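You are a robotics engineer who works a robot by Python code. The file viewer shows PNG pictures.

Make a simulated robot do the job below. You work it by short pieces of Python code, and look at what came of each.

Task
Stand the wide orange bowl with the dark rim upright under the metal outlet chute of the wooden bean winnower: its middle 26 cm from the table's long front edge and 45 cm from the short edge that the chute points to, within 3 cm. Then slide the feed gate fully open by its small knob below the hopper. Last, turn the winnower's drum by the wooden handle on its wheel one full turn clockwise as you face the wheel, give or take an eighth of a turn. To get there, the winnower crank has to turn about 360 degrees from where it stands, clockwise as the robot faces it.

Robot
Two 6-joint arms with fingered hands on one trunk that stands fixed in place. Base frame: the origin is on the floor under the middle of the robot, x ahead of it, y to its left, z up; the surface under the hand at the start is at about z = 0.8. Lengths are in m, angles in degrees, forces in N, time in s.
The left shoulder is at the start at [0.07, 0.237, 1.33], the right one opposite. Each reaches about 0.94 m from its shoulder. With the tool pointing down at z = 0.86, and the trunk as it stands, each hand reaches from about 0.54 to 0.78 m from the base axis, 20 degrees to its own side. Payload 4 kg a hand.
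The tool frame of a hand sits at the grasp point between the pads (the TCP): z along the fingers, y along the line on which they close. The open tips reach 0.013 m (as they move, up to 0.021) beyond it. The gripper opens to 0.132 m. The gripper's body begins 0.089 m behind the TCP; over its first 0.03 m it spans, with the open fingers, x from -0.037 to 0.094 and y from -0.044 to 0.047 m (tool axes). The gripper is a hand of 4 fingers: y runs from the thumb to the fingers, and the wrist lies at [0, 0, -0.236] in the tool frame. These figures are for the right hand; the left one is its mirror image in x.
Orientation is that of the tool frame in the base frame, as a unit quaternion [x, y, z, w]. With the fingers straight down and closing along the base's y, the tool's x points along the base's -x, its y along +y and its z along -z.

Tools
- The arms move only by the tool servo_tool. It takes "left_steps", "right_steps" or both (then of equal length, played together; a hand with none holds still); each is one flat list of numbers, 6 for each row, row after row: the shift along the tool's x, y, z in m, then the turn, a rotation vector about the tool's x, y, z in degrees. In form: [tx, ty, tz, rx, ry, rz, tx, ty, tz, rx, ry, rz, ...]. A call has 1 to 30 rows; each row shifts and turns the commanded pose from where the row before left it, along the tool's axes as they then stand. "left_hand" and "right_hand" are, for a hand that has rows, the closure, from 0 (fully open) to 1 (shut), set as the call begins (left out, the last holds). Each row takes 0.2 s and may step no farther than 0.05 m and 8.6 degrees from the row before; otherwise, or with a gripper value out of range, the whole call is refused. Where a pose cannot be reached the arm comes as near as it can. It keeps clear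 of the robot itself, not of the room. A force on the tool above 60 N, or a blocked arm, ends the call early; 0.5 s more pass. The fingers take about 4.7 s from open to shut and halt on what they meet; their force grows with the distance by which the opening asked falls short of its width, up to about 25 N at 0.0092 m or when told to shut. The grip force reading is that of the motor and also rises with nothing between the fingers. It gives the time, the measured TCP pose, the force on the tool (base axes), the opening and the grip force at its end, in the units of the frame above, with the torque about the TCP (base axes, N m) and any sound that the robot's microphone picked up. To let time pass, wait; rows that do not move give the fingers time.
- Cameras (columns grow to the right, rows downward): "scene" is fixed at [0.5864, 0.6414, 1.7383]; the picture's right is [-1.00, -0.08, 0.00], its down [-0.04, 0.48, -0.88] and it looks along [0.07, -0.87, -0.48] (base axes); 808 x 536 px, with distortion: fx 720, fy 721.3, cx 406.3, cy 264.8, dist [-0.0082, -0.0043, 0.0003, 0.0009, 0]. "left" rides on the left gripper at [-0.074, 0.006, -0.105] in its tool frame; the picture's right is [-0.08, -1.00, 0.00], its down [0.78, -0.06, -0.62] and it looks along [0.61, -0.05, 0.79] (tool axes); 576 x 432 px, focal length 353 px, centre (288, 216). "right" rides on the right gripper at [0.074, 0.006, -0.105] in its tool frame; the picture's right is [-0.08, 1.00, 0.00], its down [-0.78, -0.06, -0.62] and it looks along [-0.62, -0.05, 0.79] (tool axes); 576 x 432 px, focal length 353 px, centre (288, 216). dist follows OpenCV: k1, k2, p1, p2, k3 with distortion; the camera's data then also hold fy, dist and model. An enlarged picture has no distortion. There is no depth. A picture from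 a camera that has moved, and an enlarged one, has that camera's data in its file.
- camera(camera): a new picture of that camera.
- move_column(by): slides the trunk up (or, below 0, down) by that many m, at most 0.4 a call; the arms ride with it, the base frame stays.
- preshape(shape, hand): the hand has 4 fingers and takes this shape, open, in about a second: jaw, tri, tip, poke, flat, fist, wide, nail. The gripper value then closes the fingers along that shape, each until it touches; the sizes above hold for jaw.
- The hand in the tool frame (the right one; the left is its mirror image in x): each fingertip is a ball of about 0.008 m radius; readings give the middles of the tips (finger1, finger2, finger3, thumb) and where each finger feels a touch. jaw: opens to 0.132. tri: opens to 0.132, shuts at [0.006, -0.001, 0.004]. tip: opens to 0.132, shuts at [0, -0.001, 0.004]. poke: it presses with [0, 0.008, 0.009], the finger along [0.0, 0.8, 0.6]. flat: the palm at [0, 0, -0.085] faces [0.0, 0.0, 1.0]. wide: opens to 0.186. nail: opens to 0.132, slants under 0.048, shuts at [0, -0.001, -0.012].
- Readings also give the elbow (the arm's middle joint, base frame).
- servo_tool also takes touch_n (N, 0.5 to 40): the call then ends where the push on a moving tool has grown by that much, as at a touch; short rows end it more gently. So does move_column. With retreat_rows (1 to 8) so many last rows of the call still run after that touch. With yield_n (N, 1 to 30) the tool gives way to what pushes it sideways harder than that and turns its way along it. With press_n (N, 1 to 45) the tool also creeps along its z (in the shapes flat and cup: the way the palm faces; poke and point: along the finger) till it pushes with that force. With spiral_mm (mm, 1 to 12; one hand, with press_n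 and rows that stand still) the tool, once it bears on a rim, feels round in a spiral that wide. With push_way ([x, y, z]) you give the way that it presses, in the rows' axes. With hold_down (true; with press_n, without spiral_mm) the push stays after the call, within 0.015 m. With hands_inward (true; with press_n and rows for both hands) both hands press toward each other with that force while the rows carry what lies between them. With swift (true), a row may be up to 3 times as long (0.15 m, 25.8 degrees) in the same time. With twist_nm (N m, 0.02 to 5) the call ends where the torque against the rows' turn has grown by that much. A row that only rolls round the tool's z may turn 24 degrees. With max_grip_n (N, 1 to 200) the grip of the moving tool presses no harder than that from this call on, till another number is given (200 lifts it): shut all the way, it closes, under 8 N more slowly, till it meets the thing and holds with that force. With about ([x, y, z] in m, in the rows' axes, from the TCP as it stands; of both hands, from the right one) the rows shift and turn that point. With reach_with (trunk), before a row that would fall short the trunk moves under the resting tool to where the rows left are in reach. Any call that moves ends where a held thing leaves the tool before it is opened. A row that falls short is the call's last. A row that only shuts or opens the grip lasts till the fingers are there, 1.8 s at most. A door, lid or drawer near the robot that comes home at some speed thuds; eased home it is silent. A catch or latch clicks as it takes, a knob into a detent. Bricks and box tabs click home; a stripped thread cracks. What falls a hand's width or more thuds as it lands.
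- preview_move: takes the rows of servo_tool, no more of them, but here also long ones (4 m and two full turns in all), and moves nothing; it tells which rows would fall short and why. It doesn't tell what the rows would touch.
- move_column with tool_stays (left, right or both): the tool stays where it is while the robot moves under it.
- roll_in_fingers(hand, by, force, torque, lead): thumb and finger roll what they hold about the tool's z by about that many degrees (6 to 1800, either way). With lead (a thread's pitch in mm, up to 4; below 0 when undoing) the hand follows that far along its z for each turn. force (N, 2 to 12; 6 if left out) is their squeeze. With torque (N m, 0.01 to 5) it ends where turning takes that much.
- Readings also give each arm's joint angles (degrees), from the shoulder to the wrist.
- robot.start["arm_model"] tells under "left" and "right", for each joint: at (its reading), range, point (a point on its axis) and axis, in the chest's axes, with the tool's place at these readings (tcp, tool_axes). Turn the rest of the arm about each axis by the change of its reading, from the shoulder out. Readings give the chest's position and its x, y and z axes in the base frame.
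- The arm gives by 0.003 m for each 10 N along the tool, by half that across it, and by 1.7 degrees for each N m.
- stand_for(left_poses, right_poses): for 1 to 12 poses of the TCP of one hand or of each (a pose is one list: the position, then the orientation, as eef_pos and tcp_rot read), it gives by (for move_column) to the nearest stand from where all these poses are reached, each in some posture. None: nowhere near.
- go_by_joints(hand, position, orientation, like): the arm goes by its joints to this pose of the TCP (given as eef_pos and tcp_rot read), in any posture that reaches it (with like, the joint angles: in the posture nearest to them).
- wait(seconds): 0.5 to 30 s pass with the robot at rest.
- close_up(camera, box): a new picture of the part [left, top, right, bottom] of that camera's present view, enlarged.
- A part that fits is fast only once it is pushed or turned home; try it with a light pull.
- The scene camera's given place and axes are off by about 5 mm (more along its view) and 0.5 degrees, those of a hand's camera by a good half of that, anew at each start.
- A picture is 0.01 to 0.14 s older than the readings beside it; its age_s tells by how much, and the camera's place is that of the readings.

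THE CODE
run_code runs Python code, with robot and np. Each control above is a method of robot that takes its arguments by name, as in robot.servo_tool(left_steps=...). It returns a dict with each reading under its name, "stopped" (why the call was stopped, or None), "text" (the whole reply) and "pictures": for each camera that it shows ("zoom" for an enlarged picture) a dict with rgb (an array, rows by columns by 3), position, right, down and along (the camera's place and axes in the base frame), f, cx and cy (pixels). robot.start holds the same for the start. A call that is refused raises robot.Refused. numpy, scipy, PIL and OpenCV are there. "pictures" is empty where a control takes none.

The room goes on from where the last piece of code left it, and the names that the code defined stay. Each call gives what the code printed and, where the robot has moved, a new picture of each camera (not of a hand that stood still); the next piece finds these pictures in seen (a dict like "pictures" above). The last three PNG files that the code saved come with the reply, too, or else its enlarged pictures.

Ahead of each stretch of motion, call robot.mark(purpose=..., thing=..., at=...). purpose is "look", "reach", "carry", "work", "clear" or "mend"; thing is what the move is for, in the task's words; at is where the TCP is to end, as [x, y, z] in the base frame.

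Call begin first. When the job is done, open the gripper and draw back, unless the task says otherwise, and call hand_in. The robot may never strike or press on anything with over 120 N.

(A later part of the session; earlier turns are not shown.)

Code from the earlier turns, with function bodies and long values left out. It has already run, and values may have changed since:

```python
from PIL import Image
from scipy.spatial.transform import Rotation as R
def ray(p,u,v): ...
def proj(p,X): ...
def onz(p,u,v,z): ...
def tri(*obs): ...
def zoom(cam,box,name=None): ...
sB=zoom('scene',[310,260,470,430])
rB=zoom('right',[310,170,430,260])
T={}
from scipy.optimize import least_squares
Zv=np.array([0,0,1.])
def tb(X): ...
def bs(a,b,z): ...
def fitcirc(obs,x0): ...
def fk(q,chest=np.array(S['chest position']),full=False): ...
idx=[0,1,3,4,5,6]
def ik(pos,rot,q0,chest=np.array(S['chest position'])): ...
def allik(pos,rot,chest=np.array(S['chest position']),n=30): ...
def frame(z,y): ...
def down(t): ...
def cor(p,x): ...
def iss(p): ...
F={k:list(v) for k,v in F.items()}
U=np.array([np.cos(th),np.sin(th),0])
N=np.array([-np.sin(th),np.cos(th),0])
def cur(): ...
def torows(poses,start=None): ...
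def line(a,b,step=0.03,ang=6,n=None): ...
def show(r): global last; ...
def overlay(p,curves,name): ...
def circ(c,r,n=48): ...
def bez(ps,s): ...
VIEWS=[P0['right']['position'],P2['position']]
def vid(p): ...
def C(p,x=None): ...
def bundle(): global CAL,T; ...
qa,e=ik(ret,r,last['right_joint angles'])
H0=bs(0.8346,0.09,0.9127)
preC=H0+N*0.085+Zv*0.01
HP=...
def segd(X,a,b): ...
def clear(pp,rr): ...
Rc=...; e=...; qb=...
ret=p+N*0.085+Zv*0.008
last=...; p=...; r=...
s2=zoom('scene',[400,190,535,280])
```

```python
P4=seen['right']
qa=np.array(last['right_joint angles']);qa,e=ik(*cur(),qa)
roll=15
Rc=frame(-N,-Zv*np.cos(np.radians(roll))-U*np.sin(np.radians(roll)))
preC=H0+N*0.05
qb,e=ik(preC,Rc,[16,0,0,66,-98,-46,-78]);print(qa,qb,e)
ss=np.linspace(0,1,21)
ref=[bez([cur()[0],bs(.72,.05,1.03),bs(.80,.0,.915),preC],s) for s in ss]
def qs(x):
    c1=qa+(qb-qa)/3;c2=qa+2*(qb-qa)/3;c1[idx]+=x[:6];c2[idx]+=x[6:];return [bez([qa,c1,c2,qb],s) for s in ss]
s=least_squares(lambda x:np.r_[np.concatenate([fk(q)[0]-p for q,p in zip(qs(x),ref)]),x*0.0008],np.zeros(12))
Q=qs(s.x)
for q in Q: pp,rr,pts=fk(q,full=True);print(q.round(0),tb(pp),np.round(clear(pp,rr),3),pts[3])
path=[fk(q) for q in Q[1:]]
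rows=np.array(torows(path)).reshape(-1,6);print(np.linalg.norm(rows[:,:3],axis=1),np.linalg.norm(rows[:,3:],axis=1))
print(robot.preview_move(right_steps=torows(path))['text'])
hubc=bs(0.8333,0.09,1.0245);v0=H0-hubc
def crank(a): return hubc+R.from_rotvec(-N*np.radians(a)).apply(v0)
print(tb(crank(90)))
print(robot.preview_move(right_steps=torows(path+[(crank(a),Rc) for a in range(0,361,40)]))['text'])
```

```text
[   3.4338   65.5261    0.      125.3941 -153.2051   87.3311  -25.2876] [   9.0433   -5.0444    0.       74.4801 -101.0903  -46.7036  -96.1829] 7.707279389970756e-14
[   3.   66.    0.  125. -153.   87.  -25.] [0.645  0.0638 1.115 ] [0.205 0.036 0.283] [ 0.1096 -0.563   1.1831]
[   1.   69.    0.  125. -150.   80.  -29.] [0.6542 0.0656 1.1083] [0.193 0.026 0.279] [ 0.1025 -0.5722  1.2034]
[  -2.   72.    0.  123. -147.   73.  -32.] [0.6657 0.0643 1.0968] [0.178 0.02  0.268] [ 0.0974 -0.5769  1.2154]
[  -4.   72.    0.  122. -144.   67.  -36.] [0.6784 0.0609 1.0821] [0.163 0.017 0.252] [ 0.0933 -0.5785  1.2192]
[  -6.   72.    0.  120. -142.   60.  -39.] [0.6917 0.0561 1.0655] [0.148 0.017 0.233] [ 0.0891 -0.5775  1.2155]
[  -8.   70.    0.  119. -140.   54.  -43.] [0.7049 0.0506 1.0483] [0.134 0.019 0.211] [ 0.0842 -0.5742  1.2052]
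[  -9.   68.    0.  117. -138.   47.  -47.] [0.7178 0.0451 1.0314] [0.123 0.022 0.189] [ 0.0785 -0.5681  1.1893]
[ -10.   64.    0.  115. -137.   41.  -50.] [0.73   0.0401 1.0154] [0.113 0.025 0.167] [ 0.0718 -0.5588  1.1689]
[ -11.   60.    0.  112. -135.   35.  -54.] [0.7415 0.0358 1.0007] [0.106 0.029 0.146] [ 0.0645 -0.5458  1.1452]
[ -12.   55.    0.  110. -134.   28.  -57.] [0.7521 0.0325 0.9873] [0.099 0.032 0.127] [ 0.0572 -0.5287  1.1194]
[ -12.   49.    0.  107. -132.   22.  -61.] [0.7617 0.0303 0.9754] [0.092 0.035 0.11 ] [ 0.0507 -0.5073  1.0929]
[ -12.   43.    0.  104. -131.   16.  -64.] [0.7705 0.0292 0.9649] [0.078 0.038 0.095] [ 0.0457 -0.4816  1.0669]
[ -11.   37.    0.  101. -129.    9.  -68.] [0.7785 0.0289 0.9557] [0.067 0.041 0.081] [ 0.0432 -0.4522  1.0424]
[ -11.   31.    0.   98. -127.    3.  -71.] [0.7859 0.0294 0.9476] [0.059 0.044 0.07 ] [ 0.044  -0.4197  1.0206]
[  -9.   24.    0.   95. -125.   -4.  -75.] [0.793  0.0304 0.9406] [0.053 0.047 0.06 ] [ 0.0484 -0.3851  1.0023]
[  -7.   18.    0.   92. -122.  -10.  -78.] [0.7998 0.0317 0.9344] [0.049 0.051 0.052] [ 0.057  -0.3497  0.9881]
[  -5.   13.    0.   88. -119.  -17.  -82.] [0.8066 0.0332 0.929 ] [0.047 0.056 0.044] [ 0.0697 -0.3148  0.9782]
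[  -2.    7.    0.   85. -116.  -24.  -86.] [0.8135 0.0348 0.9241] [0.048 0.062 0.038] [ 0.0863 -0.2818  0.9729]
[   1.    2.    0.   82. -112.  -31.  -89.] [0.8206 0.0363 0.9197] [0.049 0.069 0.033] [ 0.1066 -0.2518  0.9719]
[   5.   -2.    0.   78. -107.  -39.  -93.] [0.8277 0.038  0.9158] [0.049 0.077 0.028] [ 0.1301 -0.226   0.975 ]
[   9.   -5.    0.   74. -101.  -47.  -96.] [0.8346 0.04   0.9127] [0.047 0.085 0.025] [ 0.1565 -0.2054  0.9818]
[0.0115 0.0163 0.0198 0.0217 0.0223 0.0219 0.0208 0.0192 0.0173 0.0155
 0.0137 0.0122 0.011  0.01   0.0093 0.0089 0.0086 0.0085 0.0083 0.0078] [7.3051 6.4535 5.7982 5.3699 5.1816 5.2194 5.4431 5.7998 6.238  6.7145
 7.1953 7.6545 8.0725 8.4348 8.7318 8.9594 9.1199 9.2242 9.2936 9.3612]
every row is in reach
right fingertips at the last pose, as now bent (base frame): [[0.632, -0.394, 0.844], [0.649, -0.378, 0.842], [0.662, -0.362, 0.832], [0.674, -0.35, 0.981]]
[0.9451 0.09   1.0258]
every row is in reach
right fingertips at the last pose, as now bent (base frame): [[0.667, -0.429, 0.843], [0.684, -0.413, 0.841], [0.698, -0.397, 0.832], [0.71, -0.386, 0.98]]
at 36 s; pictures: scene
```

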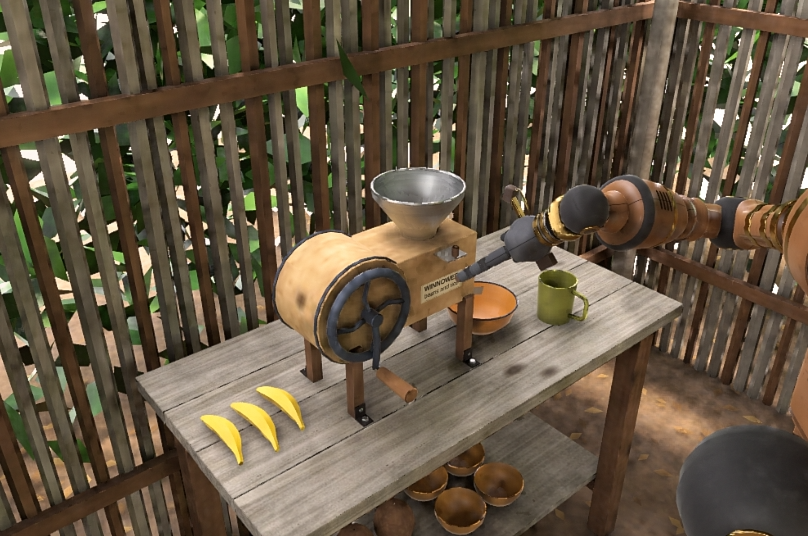

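```python
ss=np.linspace(0,1,24);Q=qs(s.x);path=[fk(q) for q in Q[1:]]
robot.mark(purpose='reach',thing='wooden crank handle',at=H0.tolist())
show(robot.servo_tool(right_steps=torows(path),right_hand=0.5))
s3=zoom('scene',[310,260,490,430]);Image.fromarray(s3['rgb']).save('b.png')
p,r=cur();print(np.degrees(R.from_matrix(Rc.T@r).as_rotvec()))
```

```text
stopped None t 41.0 tb [0.835  0.0384 0.9115]
t: 41.0
right_eef_pos: [0.6585, -0.3604, 0.9115]
right_tcp_rot: [0.357, -0.612, 0.682, -0.182]
right_ft_force: [-0.1, -0.8, 0.3]
right_moment: [-0.01, 0.03, 0.01]
right_opening: 0.0652
right_grip_force: 0.0
right_shape: jaw
right_fingertips: [[0.0229, 0.0396, 0.0048], [-0.0001, 0.04, 0.0053], [-0.0231, 0.0396, 0.005], [-0.0006, -0.0432, 0.0035]]
right_joint angles: [8.6, -5.1, 0.0, 74.9, -101.0, -46.4, -96.5]
right_elbow: [0.1525, -0.2043, 0.9796]
right joints allow a turn about the tool's z of: [270.0, -70.0]
trunk travel left (down, up): [-0.812, 0.128]
chest position: [0.0021, -0.0014, 1.3299]
[-0.1552 -0.2475 -0.3149]
at 41 s; pictures: scene, right, b.png
```

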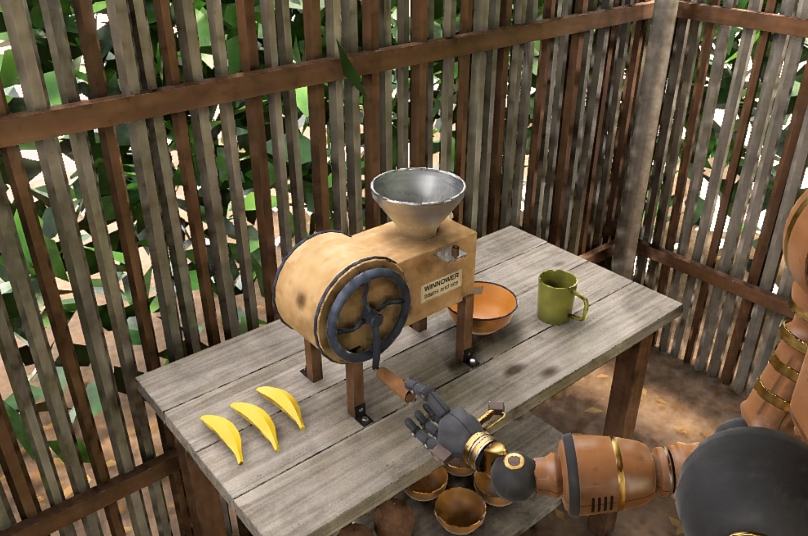

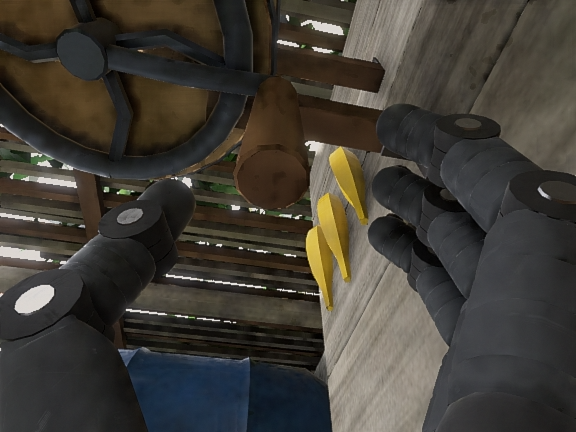

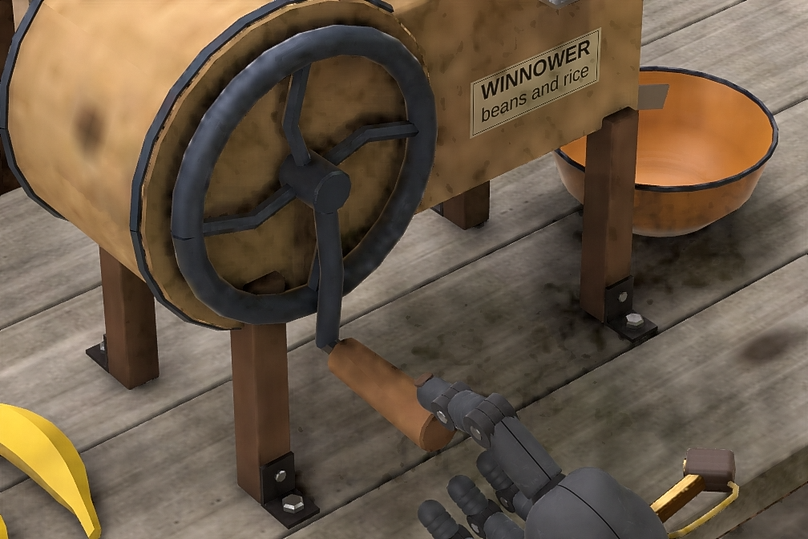

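```python
P5=seen['right']
rI=zoom('right',[30,0,330,225])
sI=zoom('scene',[340,305,475,410])
for k in ['hub','hend','hbase']:print(k,proj(C(rI),T[k]),proj(C(sI),T[k]))
```

```text
hub [103.2843 106.9832] [254.0461  79.6677]
hend [465.268  347.1566] [424.8239 462.7151]
hbase [481.5424 190.7112] [265.5287 347.2958]
at 41 s; pictures: 078_zoom.png, 079_zoom.png
```

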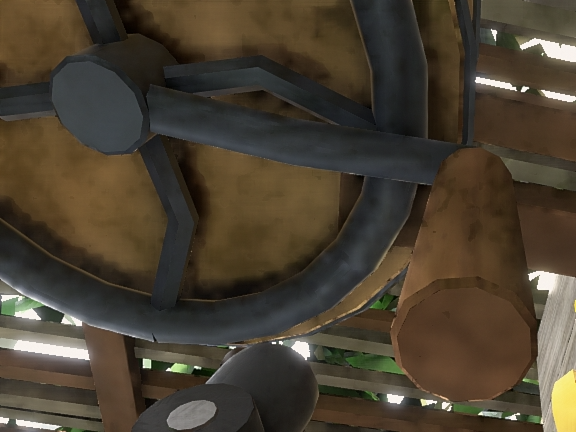

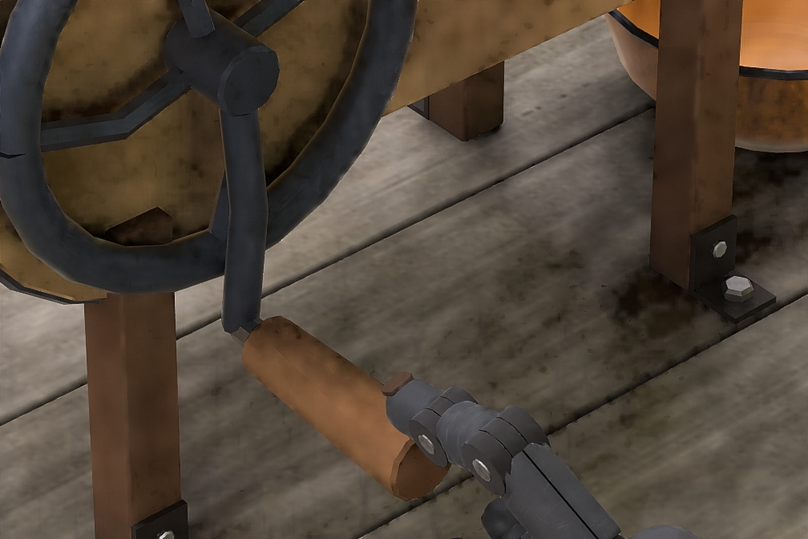

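```python
VIEWS.append(P5['position'])
F['hub']=[(sI,252,81)]+F['hub'][1:]+[(rI,97,105)]
F['hend']=[(sB,473,429),(sI,425,467),(rB,432,73),(rI,463,344)]
bundle()
for k in ['hub','hend','hbase','boltL','boltR','labTR','labTL','gFL','gFR']: print(k,T[k],tb(T[k]))
d=tb(T['hend'])-tb(T['hub']);print(d,np.hypot(d[0],d[2]))
p,r=cur();print('handle end in tool',r.T@(T['hend']-p))
print('dia',146/rI['f']*((T['hend']-rI['position'])@rI['along']))
```

```text
cost 6.909989707678142 cal [[-0.0014 -0.0004  0.001  -0.0016 -0.004  -0.0054]
 [ 0.0017 -0.0013  0.0008 -0.0004  0.0038  0.0012]
 [ 0.0001  0.0001  0.0003 -0.0004  0.0006 -0.0007]
 [-0.0001 -0.0003 -0.0005  0.0003  0.0001  0.0006]
 [ 0.0003  0.      0.0002 -0.0001  0.0007  0.0005]]
hub [ 0.7327 -0.4377  1.0246] [0.8328 0.1455 1.0246]
hend [ 0.6658 -0.3695  0.9139] [0.8337 0.05   0.9139]
hbase [ 0.7294 -0.4327  0.9126] [0.834  0.1396 0.9126]
boltL [ 0.7606 -0.4247  0.8064] [0.8617 0.1561 0.8064]
boltR [ 0.5547 -0.6306  0.8066] [0.5705 0.156  0.8066]
labTR [ 0.5858 -0.6371  1.0297] [0.588  0.1827 1.0297]
labTL [ 0.6641 -0.5591  1.0294] [0.6985 0.1828 1.0294]
gFL [ 0.6217 -0.5593  1.0908] [0.6684 0.153  1.0908]
gFR [ 0.5863 -0.595   1.0903] [0.618  0.1533 1.0903]
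[ 0.0009 -0.0955 -0.1107] 0.11074966095049533
handle end in tool [ 0.0019 -0.002   0.0116]
dia 0.029635864197639195
at 41 s; pictures: none, as the robot has not moved
```

```python
H0=bs(0.8337,0.09,0.9135)
p,r=cur();t=H0+r[:,1]*.001
robot.mark(purpose='reach',thing='wooden crank handle',at=t.tolist())
last=robot.servo_tool(right_steps=torows([(p+(t-p)*s_,r) for s_ in (.25,.6,.85,1)]),right_hand=0.68,max_grip_n=12)
print(last['stopped'],tb(last['right_eef_pos']),last['right_ft_force'],last['right_opening'])
if not last['stopped']: show(robot.servo_tool(right_steps=[0.]*24,right_hand=1.0,max_grip_n=12))
s3=zoom('scene',[340,325,475,430]);Image.fromarray(s3['rgb']).save('b.png')
```

```text
None [0.8345 0.0894 0.9123] [-0.6, 0.1, 0.8] 0.0429
stopped None t 46.3 tb [0.8337 0.0904 0.9136]
t: 46.3
right_eef_pos: [0.6943, -0.3981, 0.9136]
right_tcp_rot: [0.356, -0.611, 0.683, -0.184]
right_ft_force: [1.2, 0.5, 2.3]
right_mean force: [0.39, -0.05, 0.88]
right_moment: [0.04, 0.04, -0.05]
right_opening: 0.0161
right_grip_force: 12.1
right_shape: jaw
right_fingertips: [[0.0229, 0.0009, 0.002], [-0.0002, 0.0179, 0.0052], [-0.0229, 0.0007, 0.0021], [0.0004, -0.0203, 0.0027]]
right_touch: [-, [0.0005, 0.0121, 0.0049], -, [0.0007, -0.0145, 0.0031]]
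right_joint angles: [14.8, -0.5, 0.0, 67.6, -97.9, -45.3, -94.6]
right_elbow: [0.1927, -0.2336, 0.9891]
right joints allow a turn about the tool's z of: [260.0, -70.0]
trunk travel left (down, up): [-0.812, 0.128]
chest position: [0.0016, -0.0014, 1.3299]
at 46 s; pictures: scene, right, b.png
```

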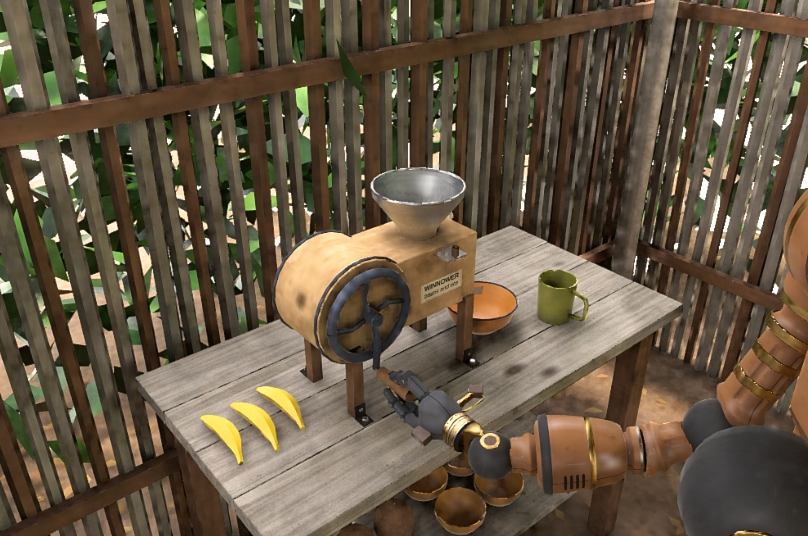

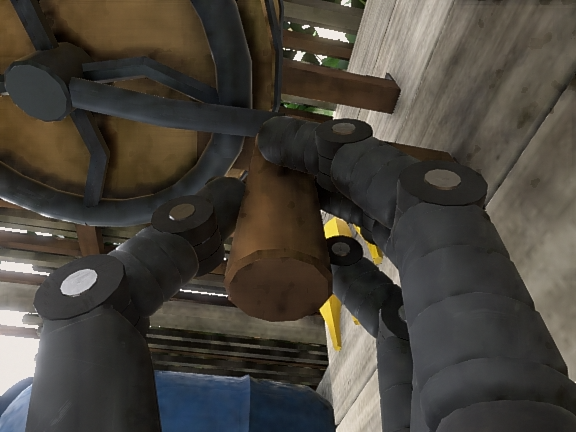

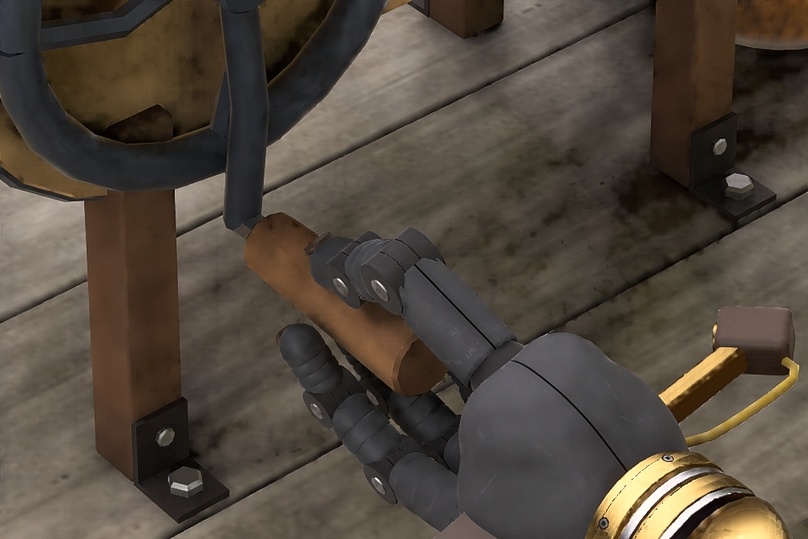

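```python
hubc=bs(0.8328,0.09,1.0243);v0=H0-hubc
pc0,rc0=cur()
def cpose(a): return (pc0+R.from_rotvec(-N*np.radians(a)).apply(v0)-v0,rc0)
robot.mark(purpose='work',thing='wooden crank handle',at=pc0.tolist())
A=[4,10,18,26,34,42,50,58,66,74,82,90]
show(robot.servo_tool(right_steps=torows([cpose(a) for a in A],cpose(0))))
print(tb(cpose(90)[0]),np.array(last['right_ft_force'])@np.array([U,N,Zv]).T)
s3=zoom('scene',[290,240,500,420]);Image.fromarray(s3['rgb']).save('b.png')
```

```text
stopped None t 49.2 tb [0.9419 0.0911 1.0228]
t: 49.2
right_eef_pos: [0.7713, -0.3221, 1.0228]
right_tcp_rot: [0.357, -0.612, 0.681, -0.184]
right_ft_force: [1.1, 1.5, -3.1]
right_moment: [0.08, 0.01, -0.01]
right_opening: 0.0119
right_grip_force: 12.2
right_shape: jaw
right_fingertips: [[0.0234, -0.0008, 0.0038], [-0.0008, 0.0209, 0.0063], [-0.0228, -0.0011, 0.0018], [0.0002, -0.0182, 0.0028]]
right_touch: [-, [-0.0001, 0.015, 0.0064], -, [0.0, -0.0113, 0.0011]]
right_joint angles: [27.5, -9.0, 0.0, 66.6, -93.8, -48.6, -111.2]
right_elbow: [0.2607, -0.1792, 1.028]
right joints allow a turn about the tool's z of: [280.0, -60.0]
trunk travel left (down, up): [-0.812, 0.128]
chest position: [0.0006, -0.0002, 1.3303]
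[0.9436 0.0904 1.0253] [ 1.8385  0.2828 -3.1   ]
at 49 s; pictures: scene, right, b.png
```

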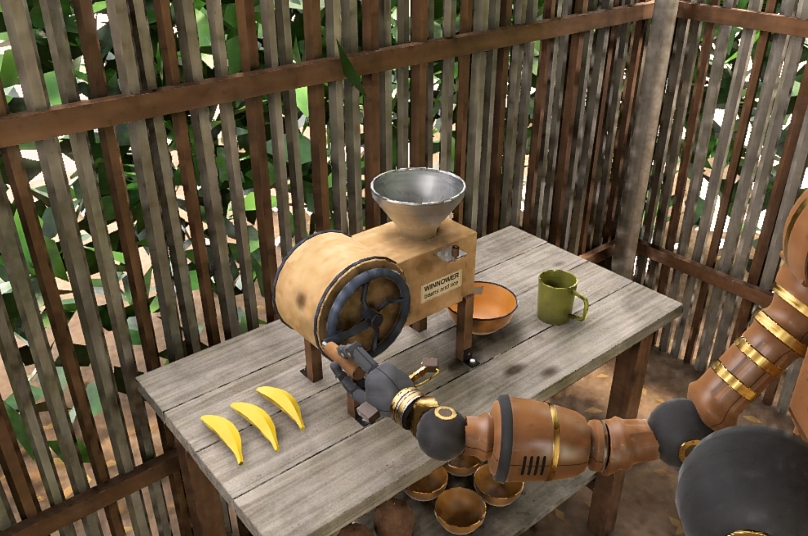

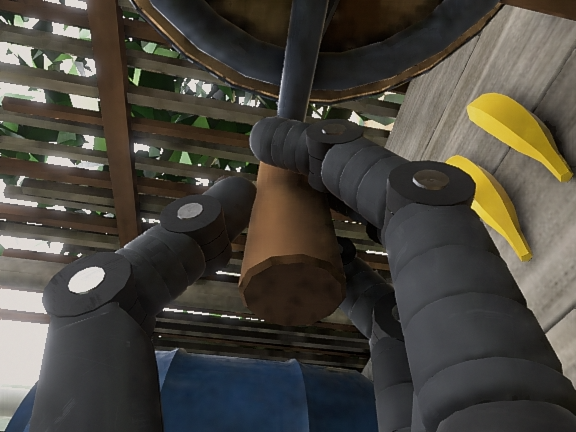

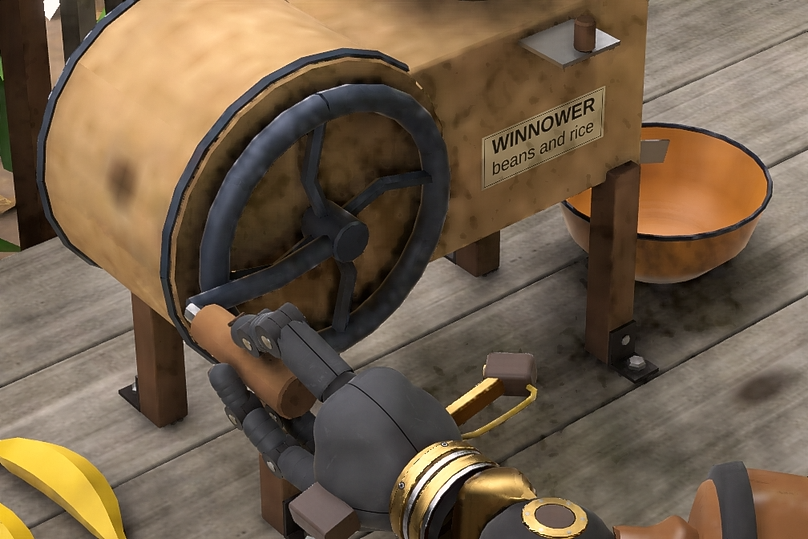

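```python
A=[96]+list(np.linspace(105,351,27))+[357.5,361]
show(robot.servo_tool(right_steps=torows([cpose(a) for a in A],cpose(90))))
print(tb(cpose(361)[0]),np.array(last['right_ft_force'])@np.array([U,N,Zv]).T)
s3=zoom('scene',[290,240,500,430]);Image.fromarray(s3['rgb']).save('b.png')
```

```text
stopped None t 55.8 tb [0.8356 0.0901 0.9131]
t: 55.8
right_eef_pos: [0.6955, -0.3965, 0.9131]
right_tcp_rot: [0.354, -0.613, 0.682, -0.184]
right_ft_force: [-3.5, -0.7, 2.8]
right_moment: [0.11, -0.14, -0.03]
right_opening: 0.0106
right_grip_force: 12.1
right_shape: jaw
right_fingertips: [[0.0234, -0.0008, 0.0038], [0.0001, 0.0166, 0.0042], [-0.0229, -0.0032, 0.0023], [-0.0002, -0.0223, 0.004]]
right_touch: [[0.0181, -0.0006, 0.002], [0.0014, 0.0096, 0.0053], -, [0.0003, -0.0148, 0.0029]]
right_joint angles: [15.2, -0.8, 0.0, 66.8, -98.4, -45.7, -93.8]
right_elbow: [0.1937, -0.2286, 0.9934]
right joints allow a turn about the tool's z of: [260.0, -80.0]
trunk travel left (down, up): [-0.812, 0.128]
chest position: [-0.0009, -0.0002, 1.3283]
[0.8356 0.0904 0.9136] [-2.9698  1.9799  2.8   ]
at 56 s; pictures: scene, right, b.png
```

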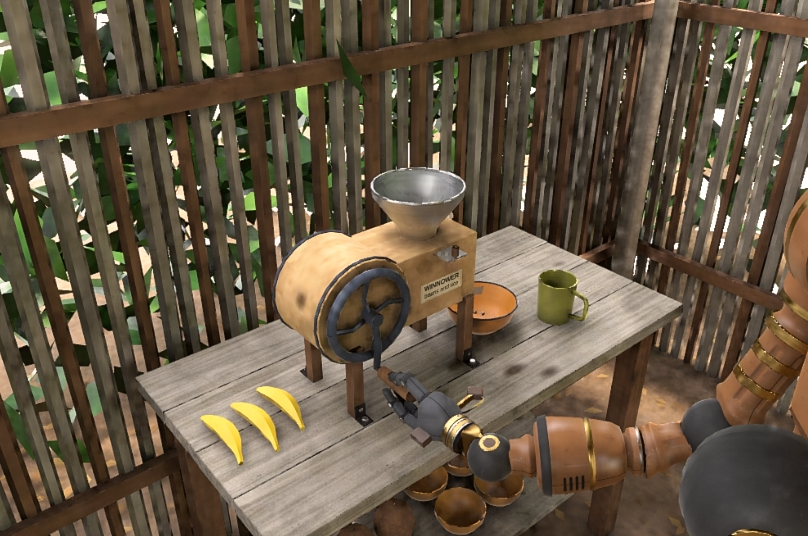

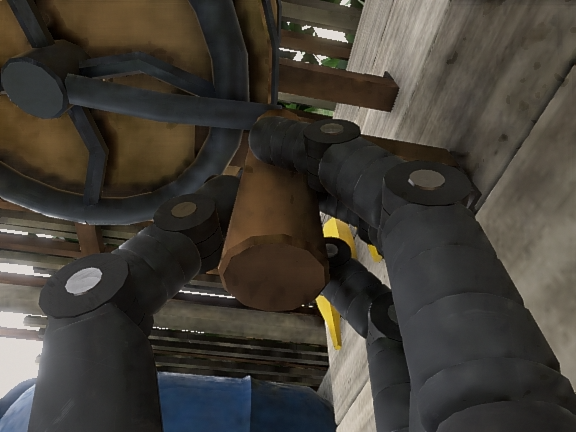

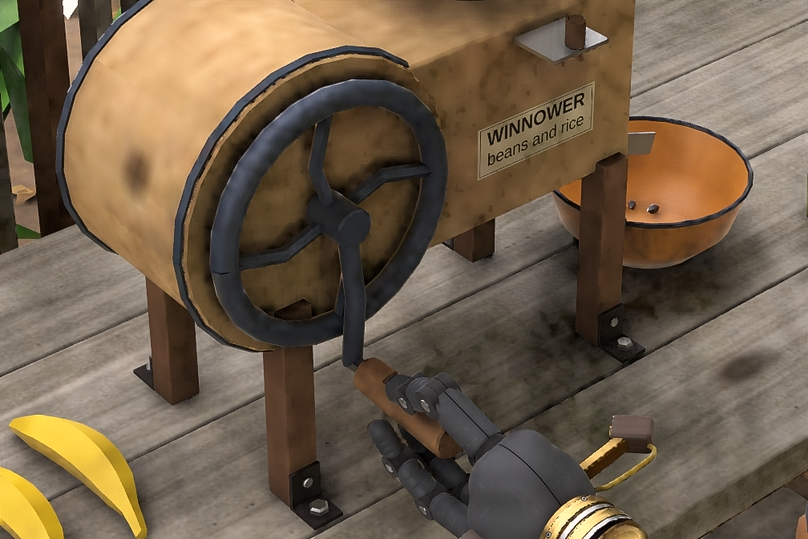

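```python
p,r=cur()
path=[(p,r)]*4+[(bez([p,p+N*.07,p+N*.11-U*.03+Zv*.04],s_),r) for s_ in (.1,.25,.42,.6,.78,.92,1)]
pv=robot.preview_move(right_steps=torows(path))['text'];print(pv)
if pv.startswith('every row'):
    robot.mark(purpose='clear',thing='wooden crank handle',at=path[-1][0].tolist())
    show(robot.servo_tool(right_steps=torows(path),right_hand=0.0))
s2=zoom('scene',[400,190,535,280]);Image.fromarray(s2['rgb']).save('b.png')
s1=zoom('scene',[430,250,580,350]);overlay(s1,[(circ(bs(.45,.26,.863),.084),(0,255,0))],'a.png')
s3=zoom('scene',[310,260,470,430]);Image.fromarray(s3['rgb']).save('c.png')
```

```text
right hand would fall short: row 11 (row 11: the arm would meet the robot's body; short by 0.004 m and 0.0 degrees; the last pose is in reach with the trunk moved by 0.05 m; with reach_with the robot looks for a place from which the rows are in reach)
right fingertips at the last pose, as now bent (base frame): [[0.583, -0.358, 0.959], [0.596, -0.347, 0.935], [0.614, -0.327, 0.948], [0.603, -0.34, 0.972]]
at 56 s; pictures: scene, b.png, a.png, c.png
```

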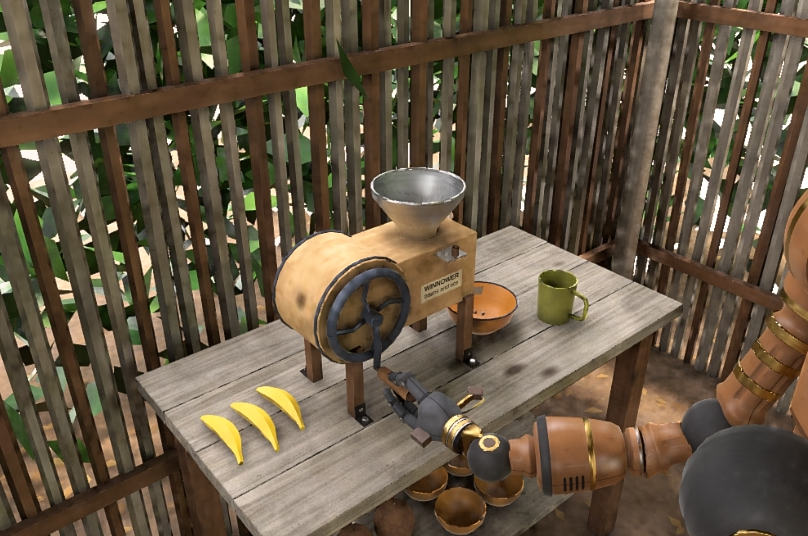

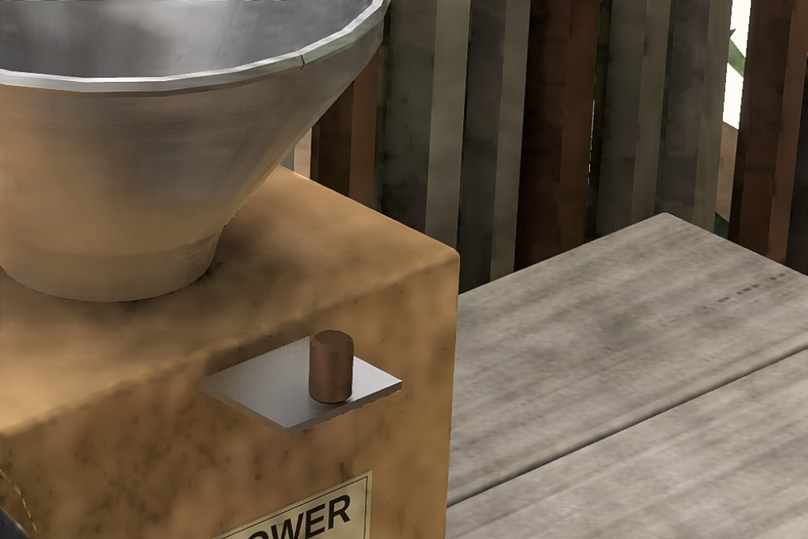

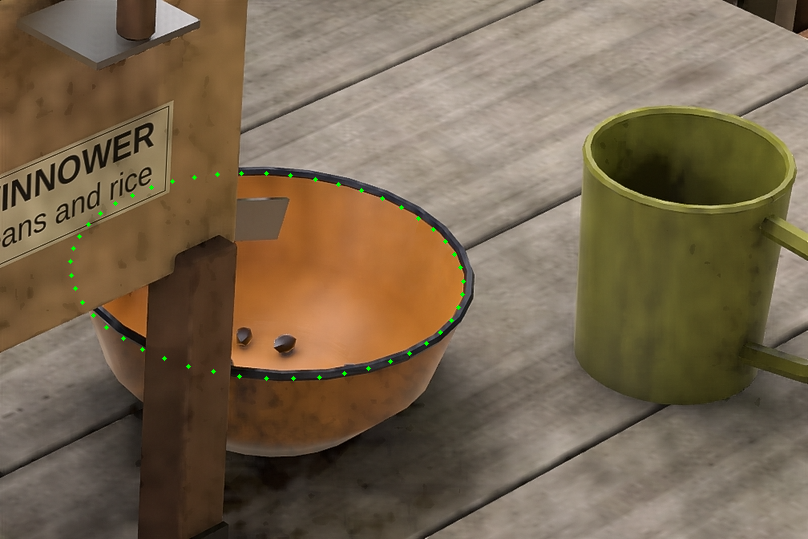

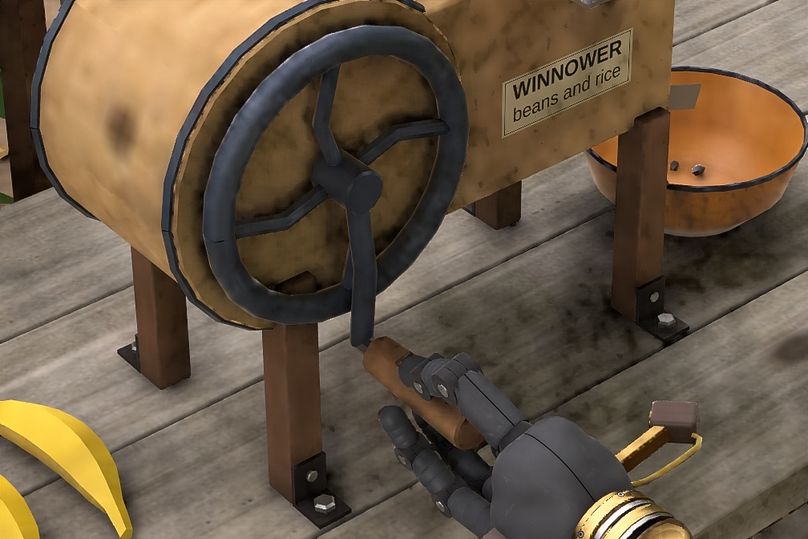

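```python
p,r=cur()
path=[(p,r)]*4+[(bez([p,p+N*.075,p+N*.09-U*.02+Zv*.01,p+N*.115-U*.085+Zv*.05],s_),R.from_rotvec([0,0,np.radians(15*s_**2)]).as_matrix()@r) for s_ in (.06,.16,.28,.42,.56,.7,.82,.93,1)]
pv=robot.preview_move(right_steps=torows(path))['text'];print(pv)
if pv.startswith('every row'):
    robot.mark(purpose='clear',thing='wooden crank handle',at=path[-1][0].tolist())
    show(robot.servo_tool(right_steps=torows(path),right_hand=0.0))
s2=zoom('scene',[400,190,535,280]);Image.fromarray(s2['rgb']).save('b.png')
s3=zoom('scene',[290,220,620,440]);Image.fromarray(s3['rgb']).save('c.png')
```

```text
every row is in reach
right fingertips at the last pose, as now bent (base frame): [[0.545, -0.396, 0.969], [0.555, -0.382, 0.945], [0.567, -0.358, 0.958], [0.56, -0.373, 0.983]]
stopped None t 60.9 tb [ 0.7505 -0.0279  0.9632]
t: 60.9
right_eef_pos: [0.5519, -0.3733, 0.9632]
right_tcp_rot: [0.432, -0.562, 0.652, -0.271]
right_ft_force: [-0.5, 0.4, 0.4]
right_moment: [-0.03, -0.02, 0.04]
right_opening: 0.1317
right_grip_force: 0.1
right_shape: jaw
right_fingertips: [[0.0234, 0.0742, 0.0048], [0.0001, 0.074, 0.005], [-0.0232, 0.0739, 0.0054], [-0.0002, -0.0761, 0.0027]]
right_joint angles: [-15.6, 4.0, 0.0, 108.7, -80.5, -31.4, -111.4]
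right_elbow: [0.0056, -0.2632, 0.9733]
right joints allow a turn about the tool's z of: [280.0, -60.0]
trunk travel left (down, up): [-0.812, 0.128]
chest position: [-0.0004, -0.0005, 1.3283]
at 61 s; pictures: scene, right, b.png, c.png
```

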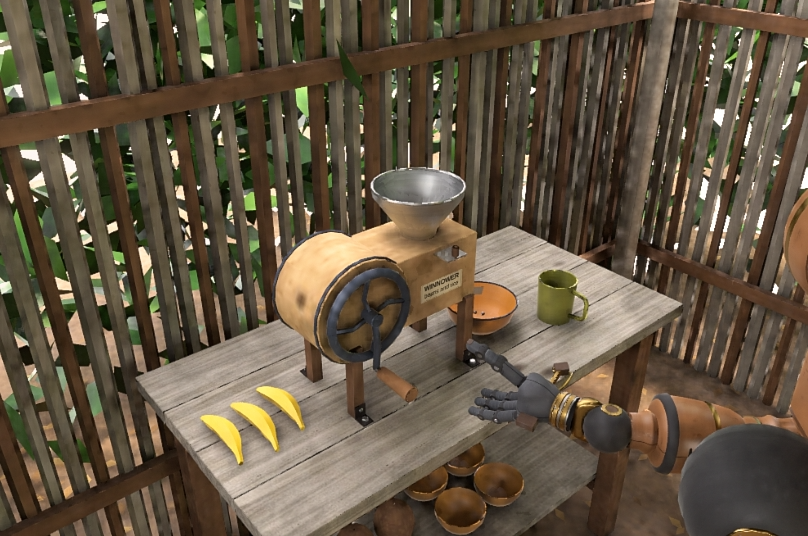

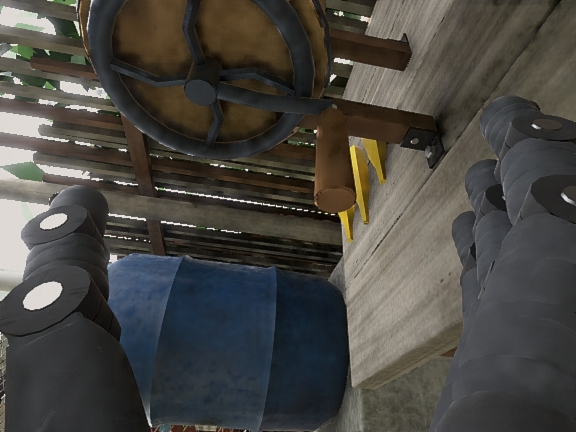

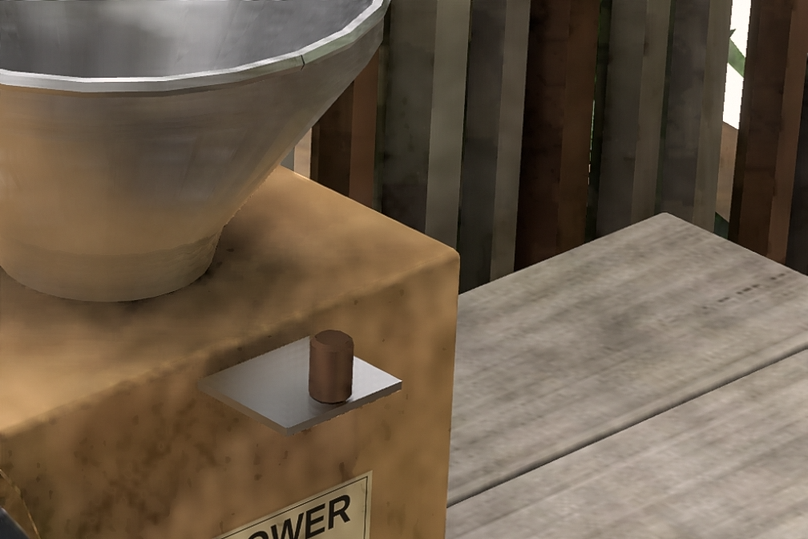

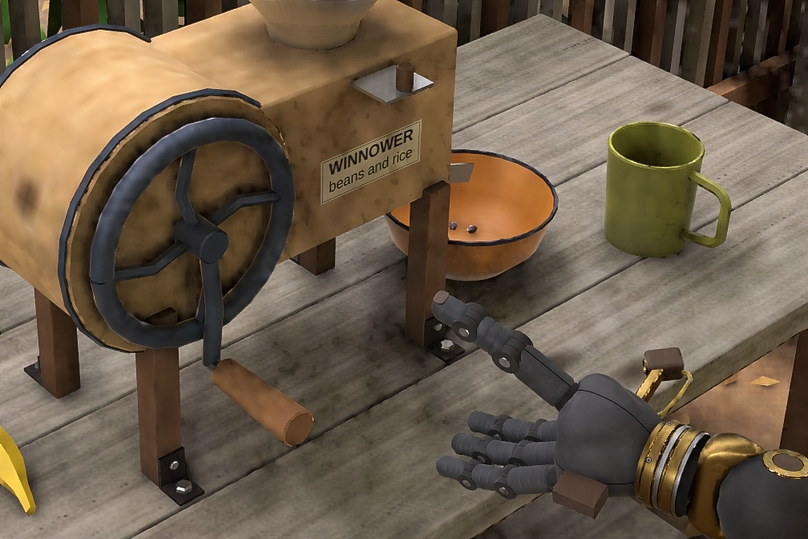

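Request:
hand_in()

```text
Handed in.
```

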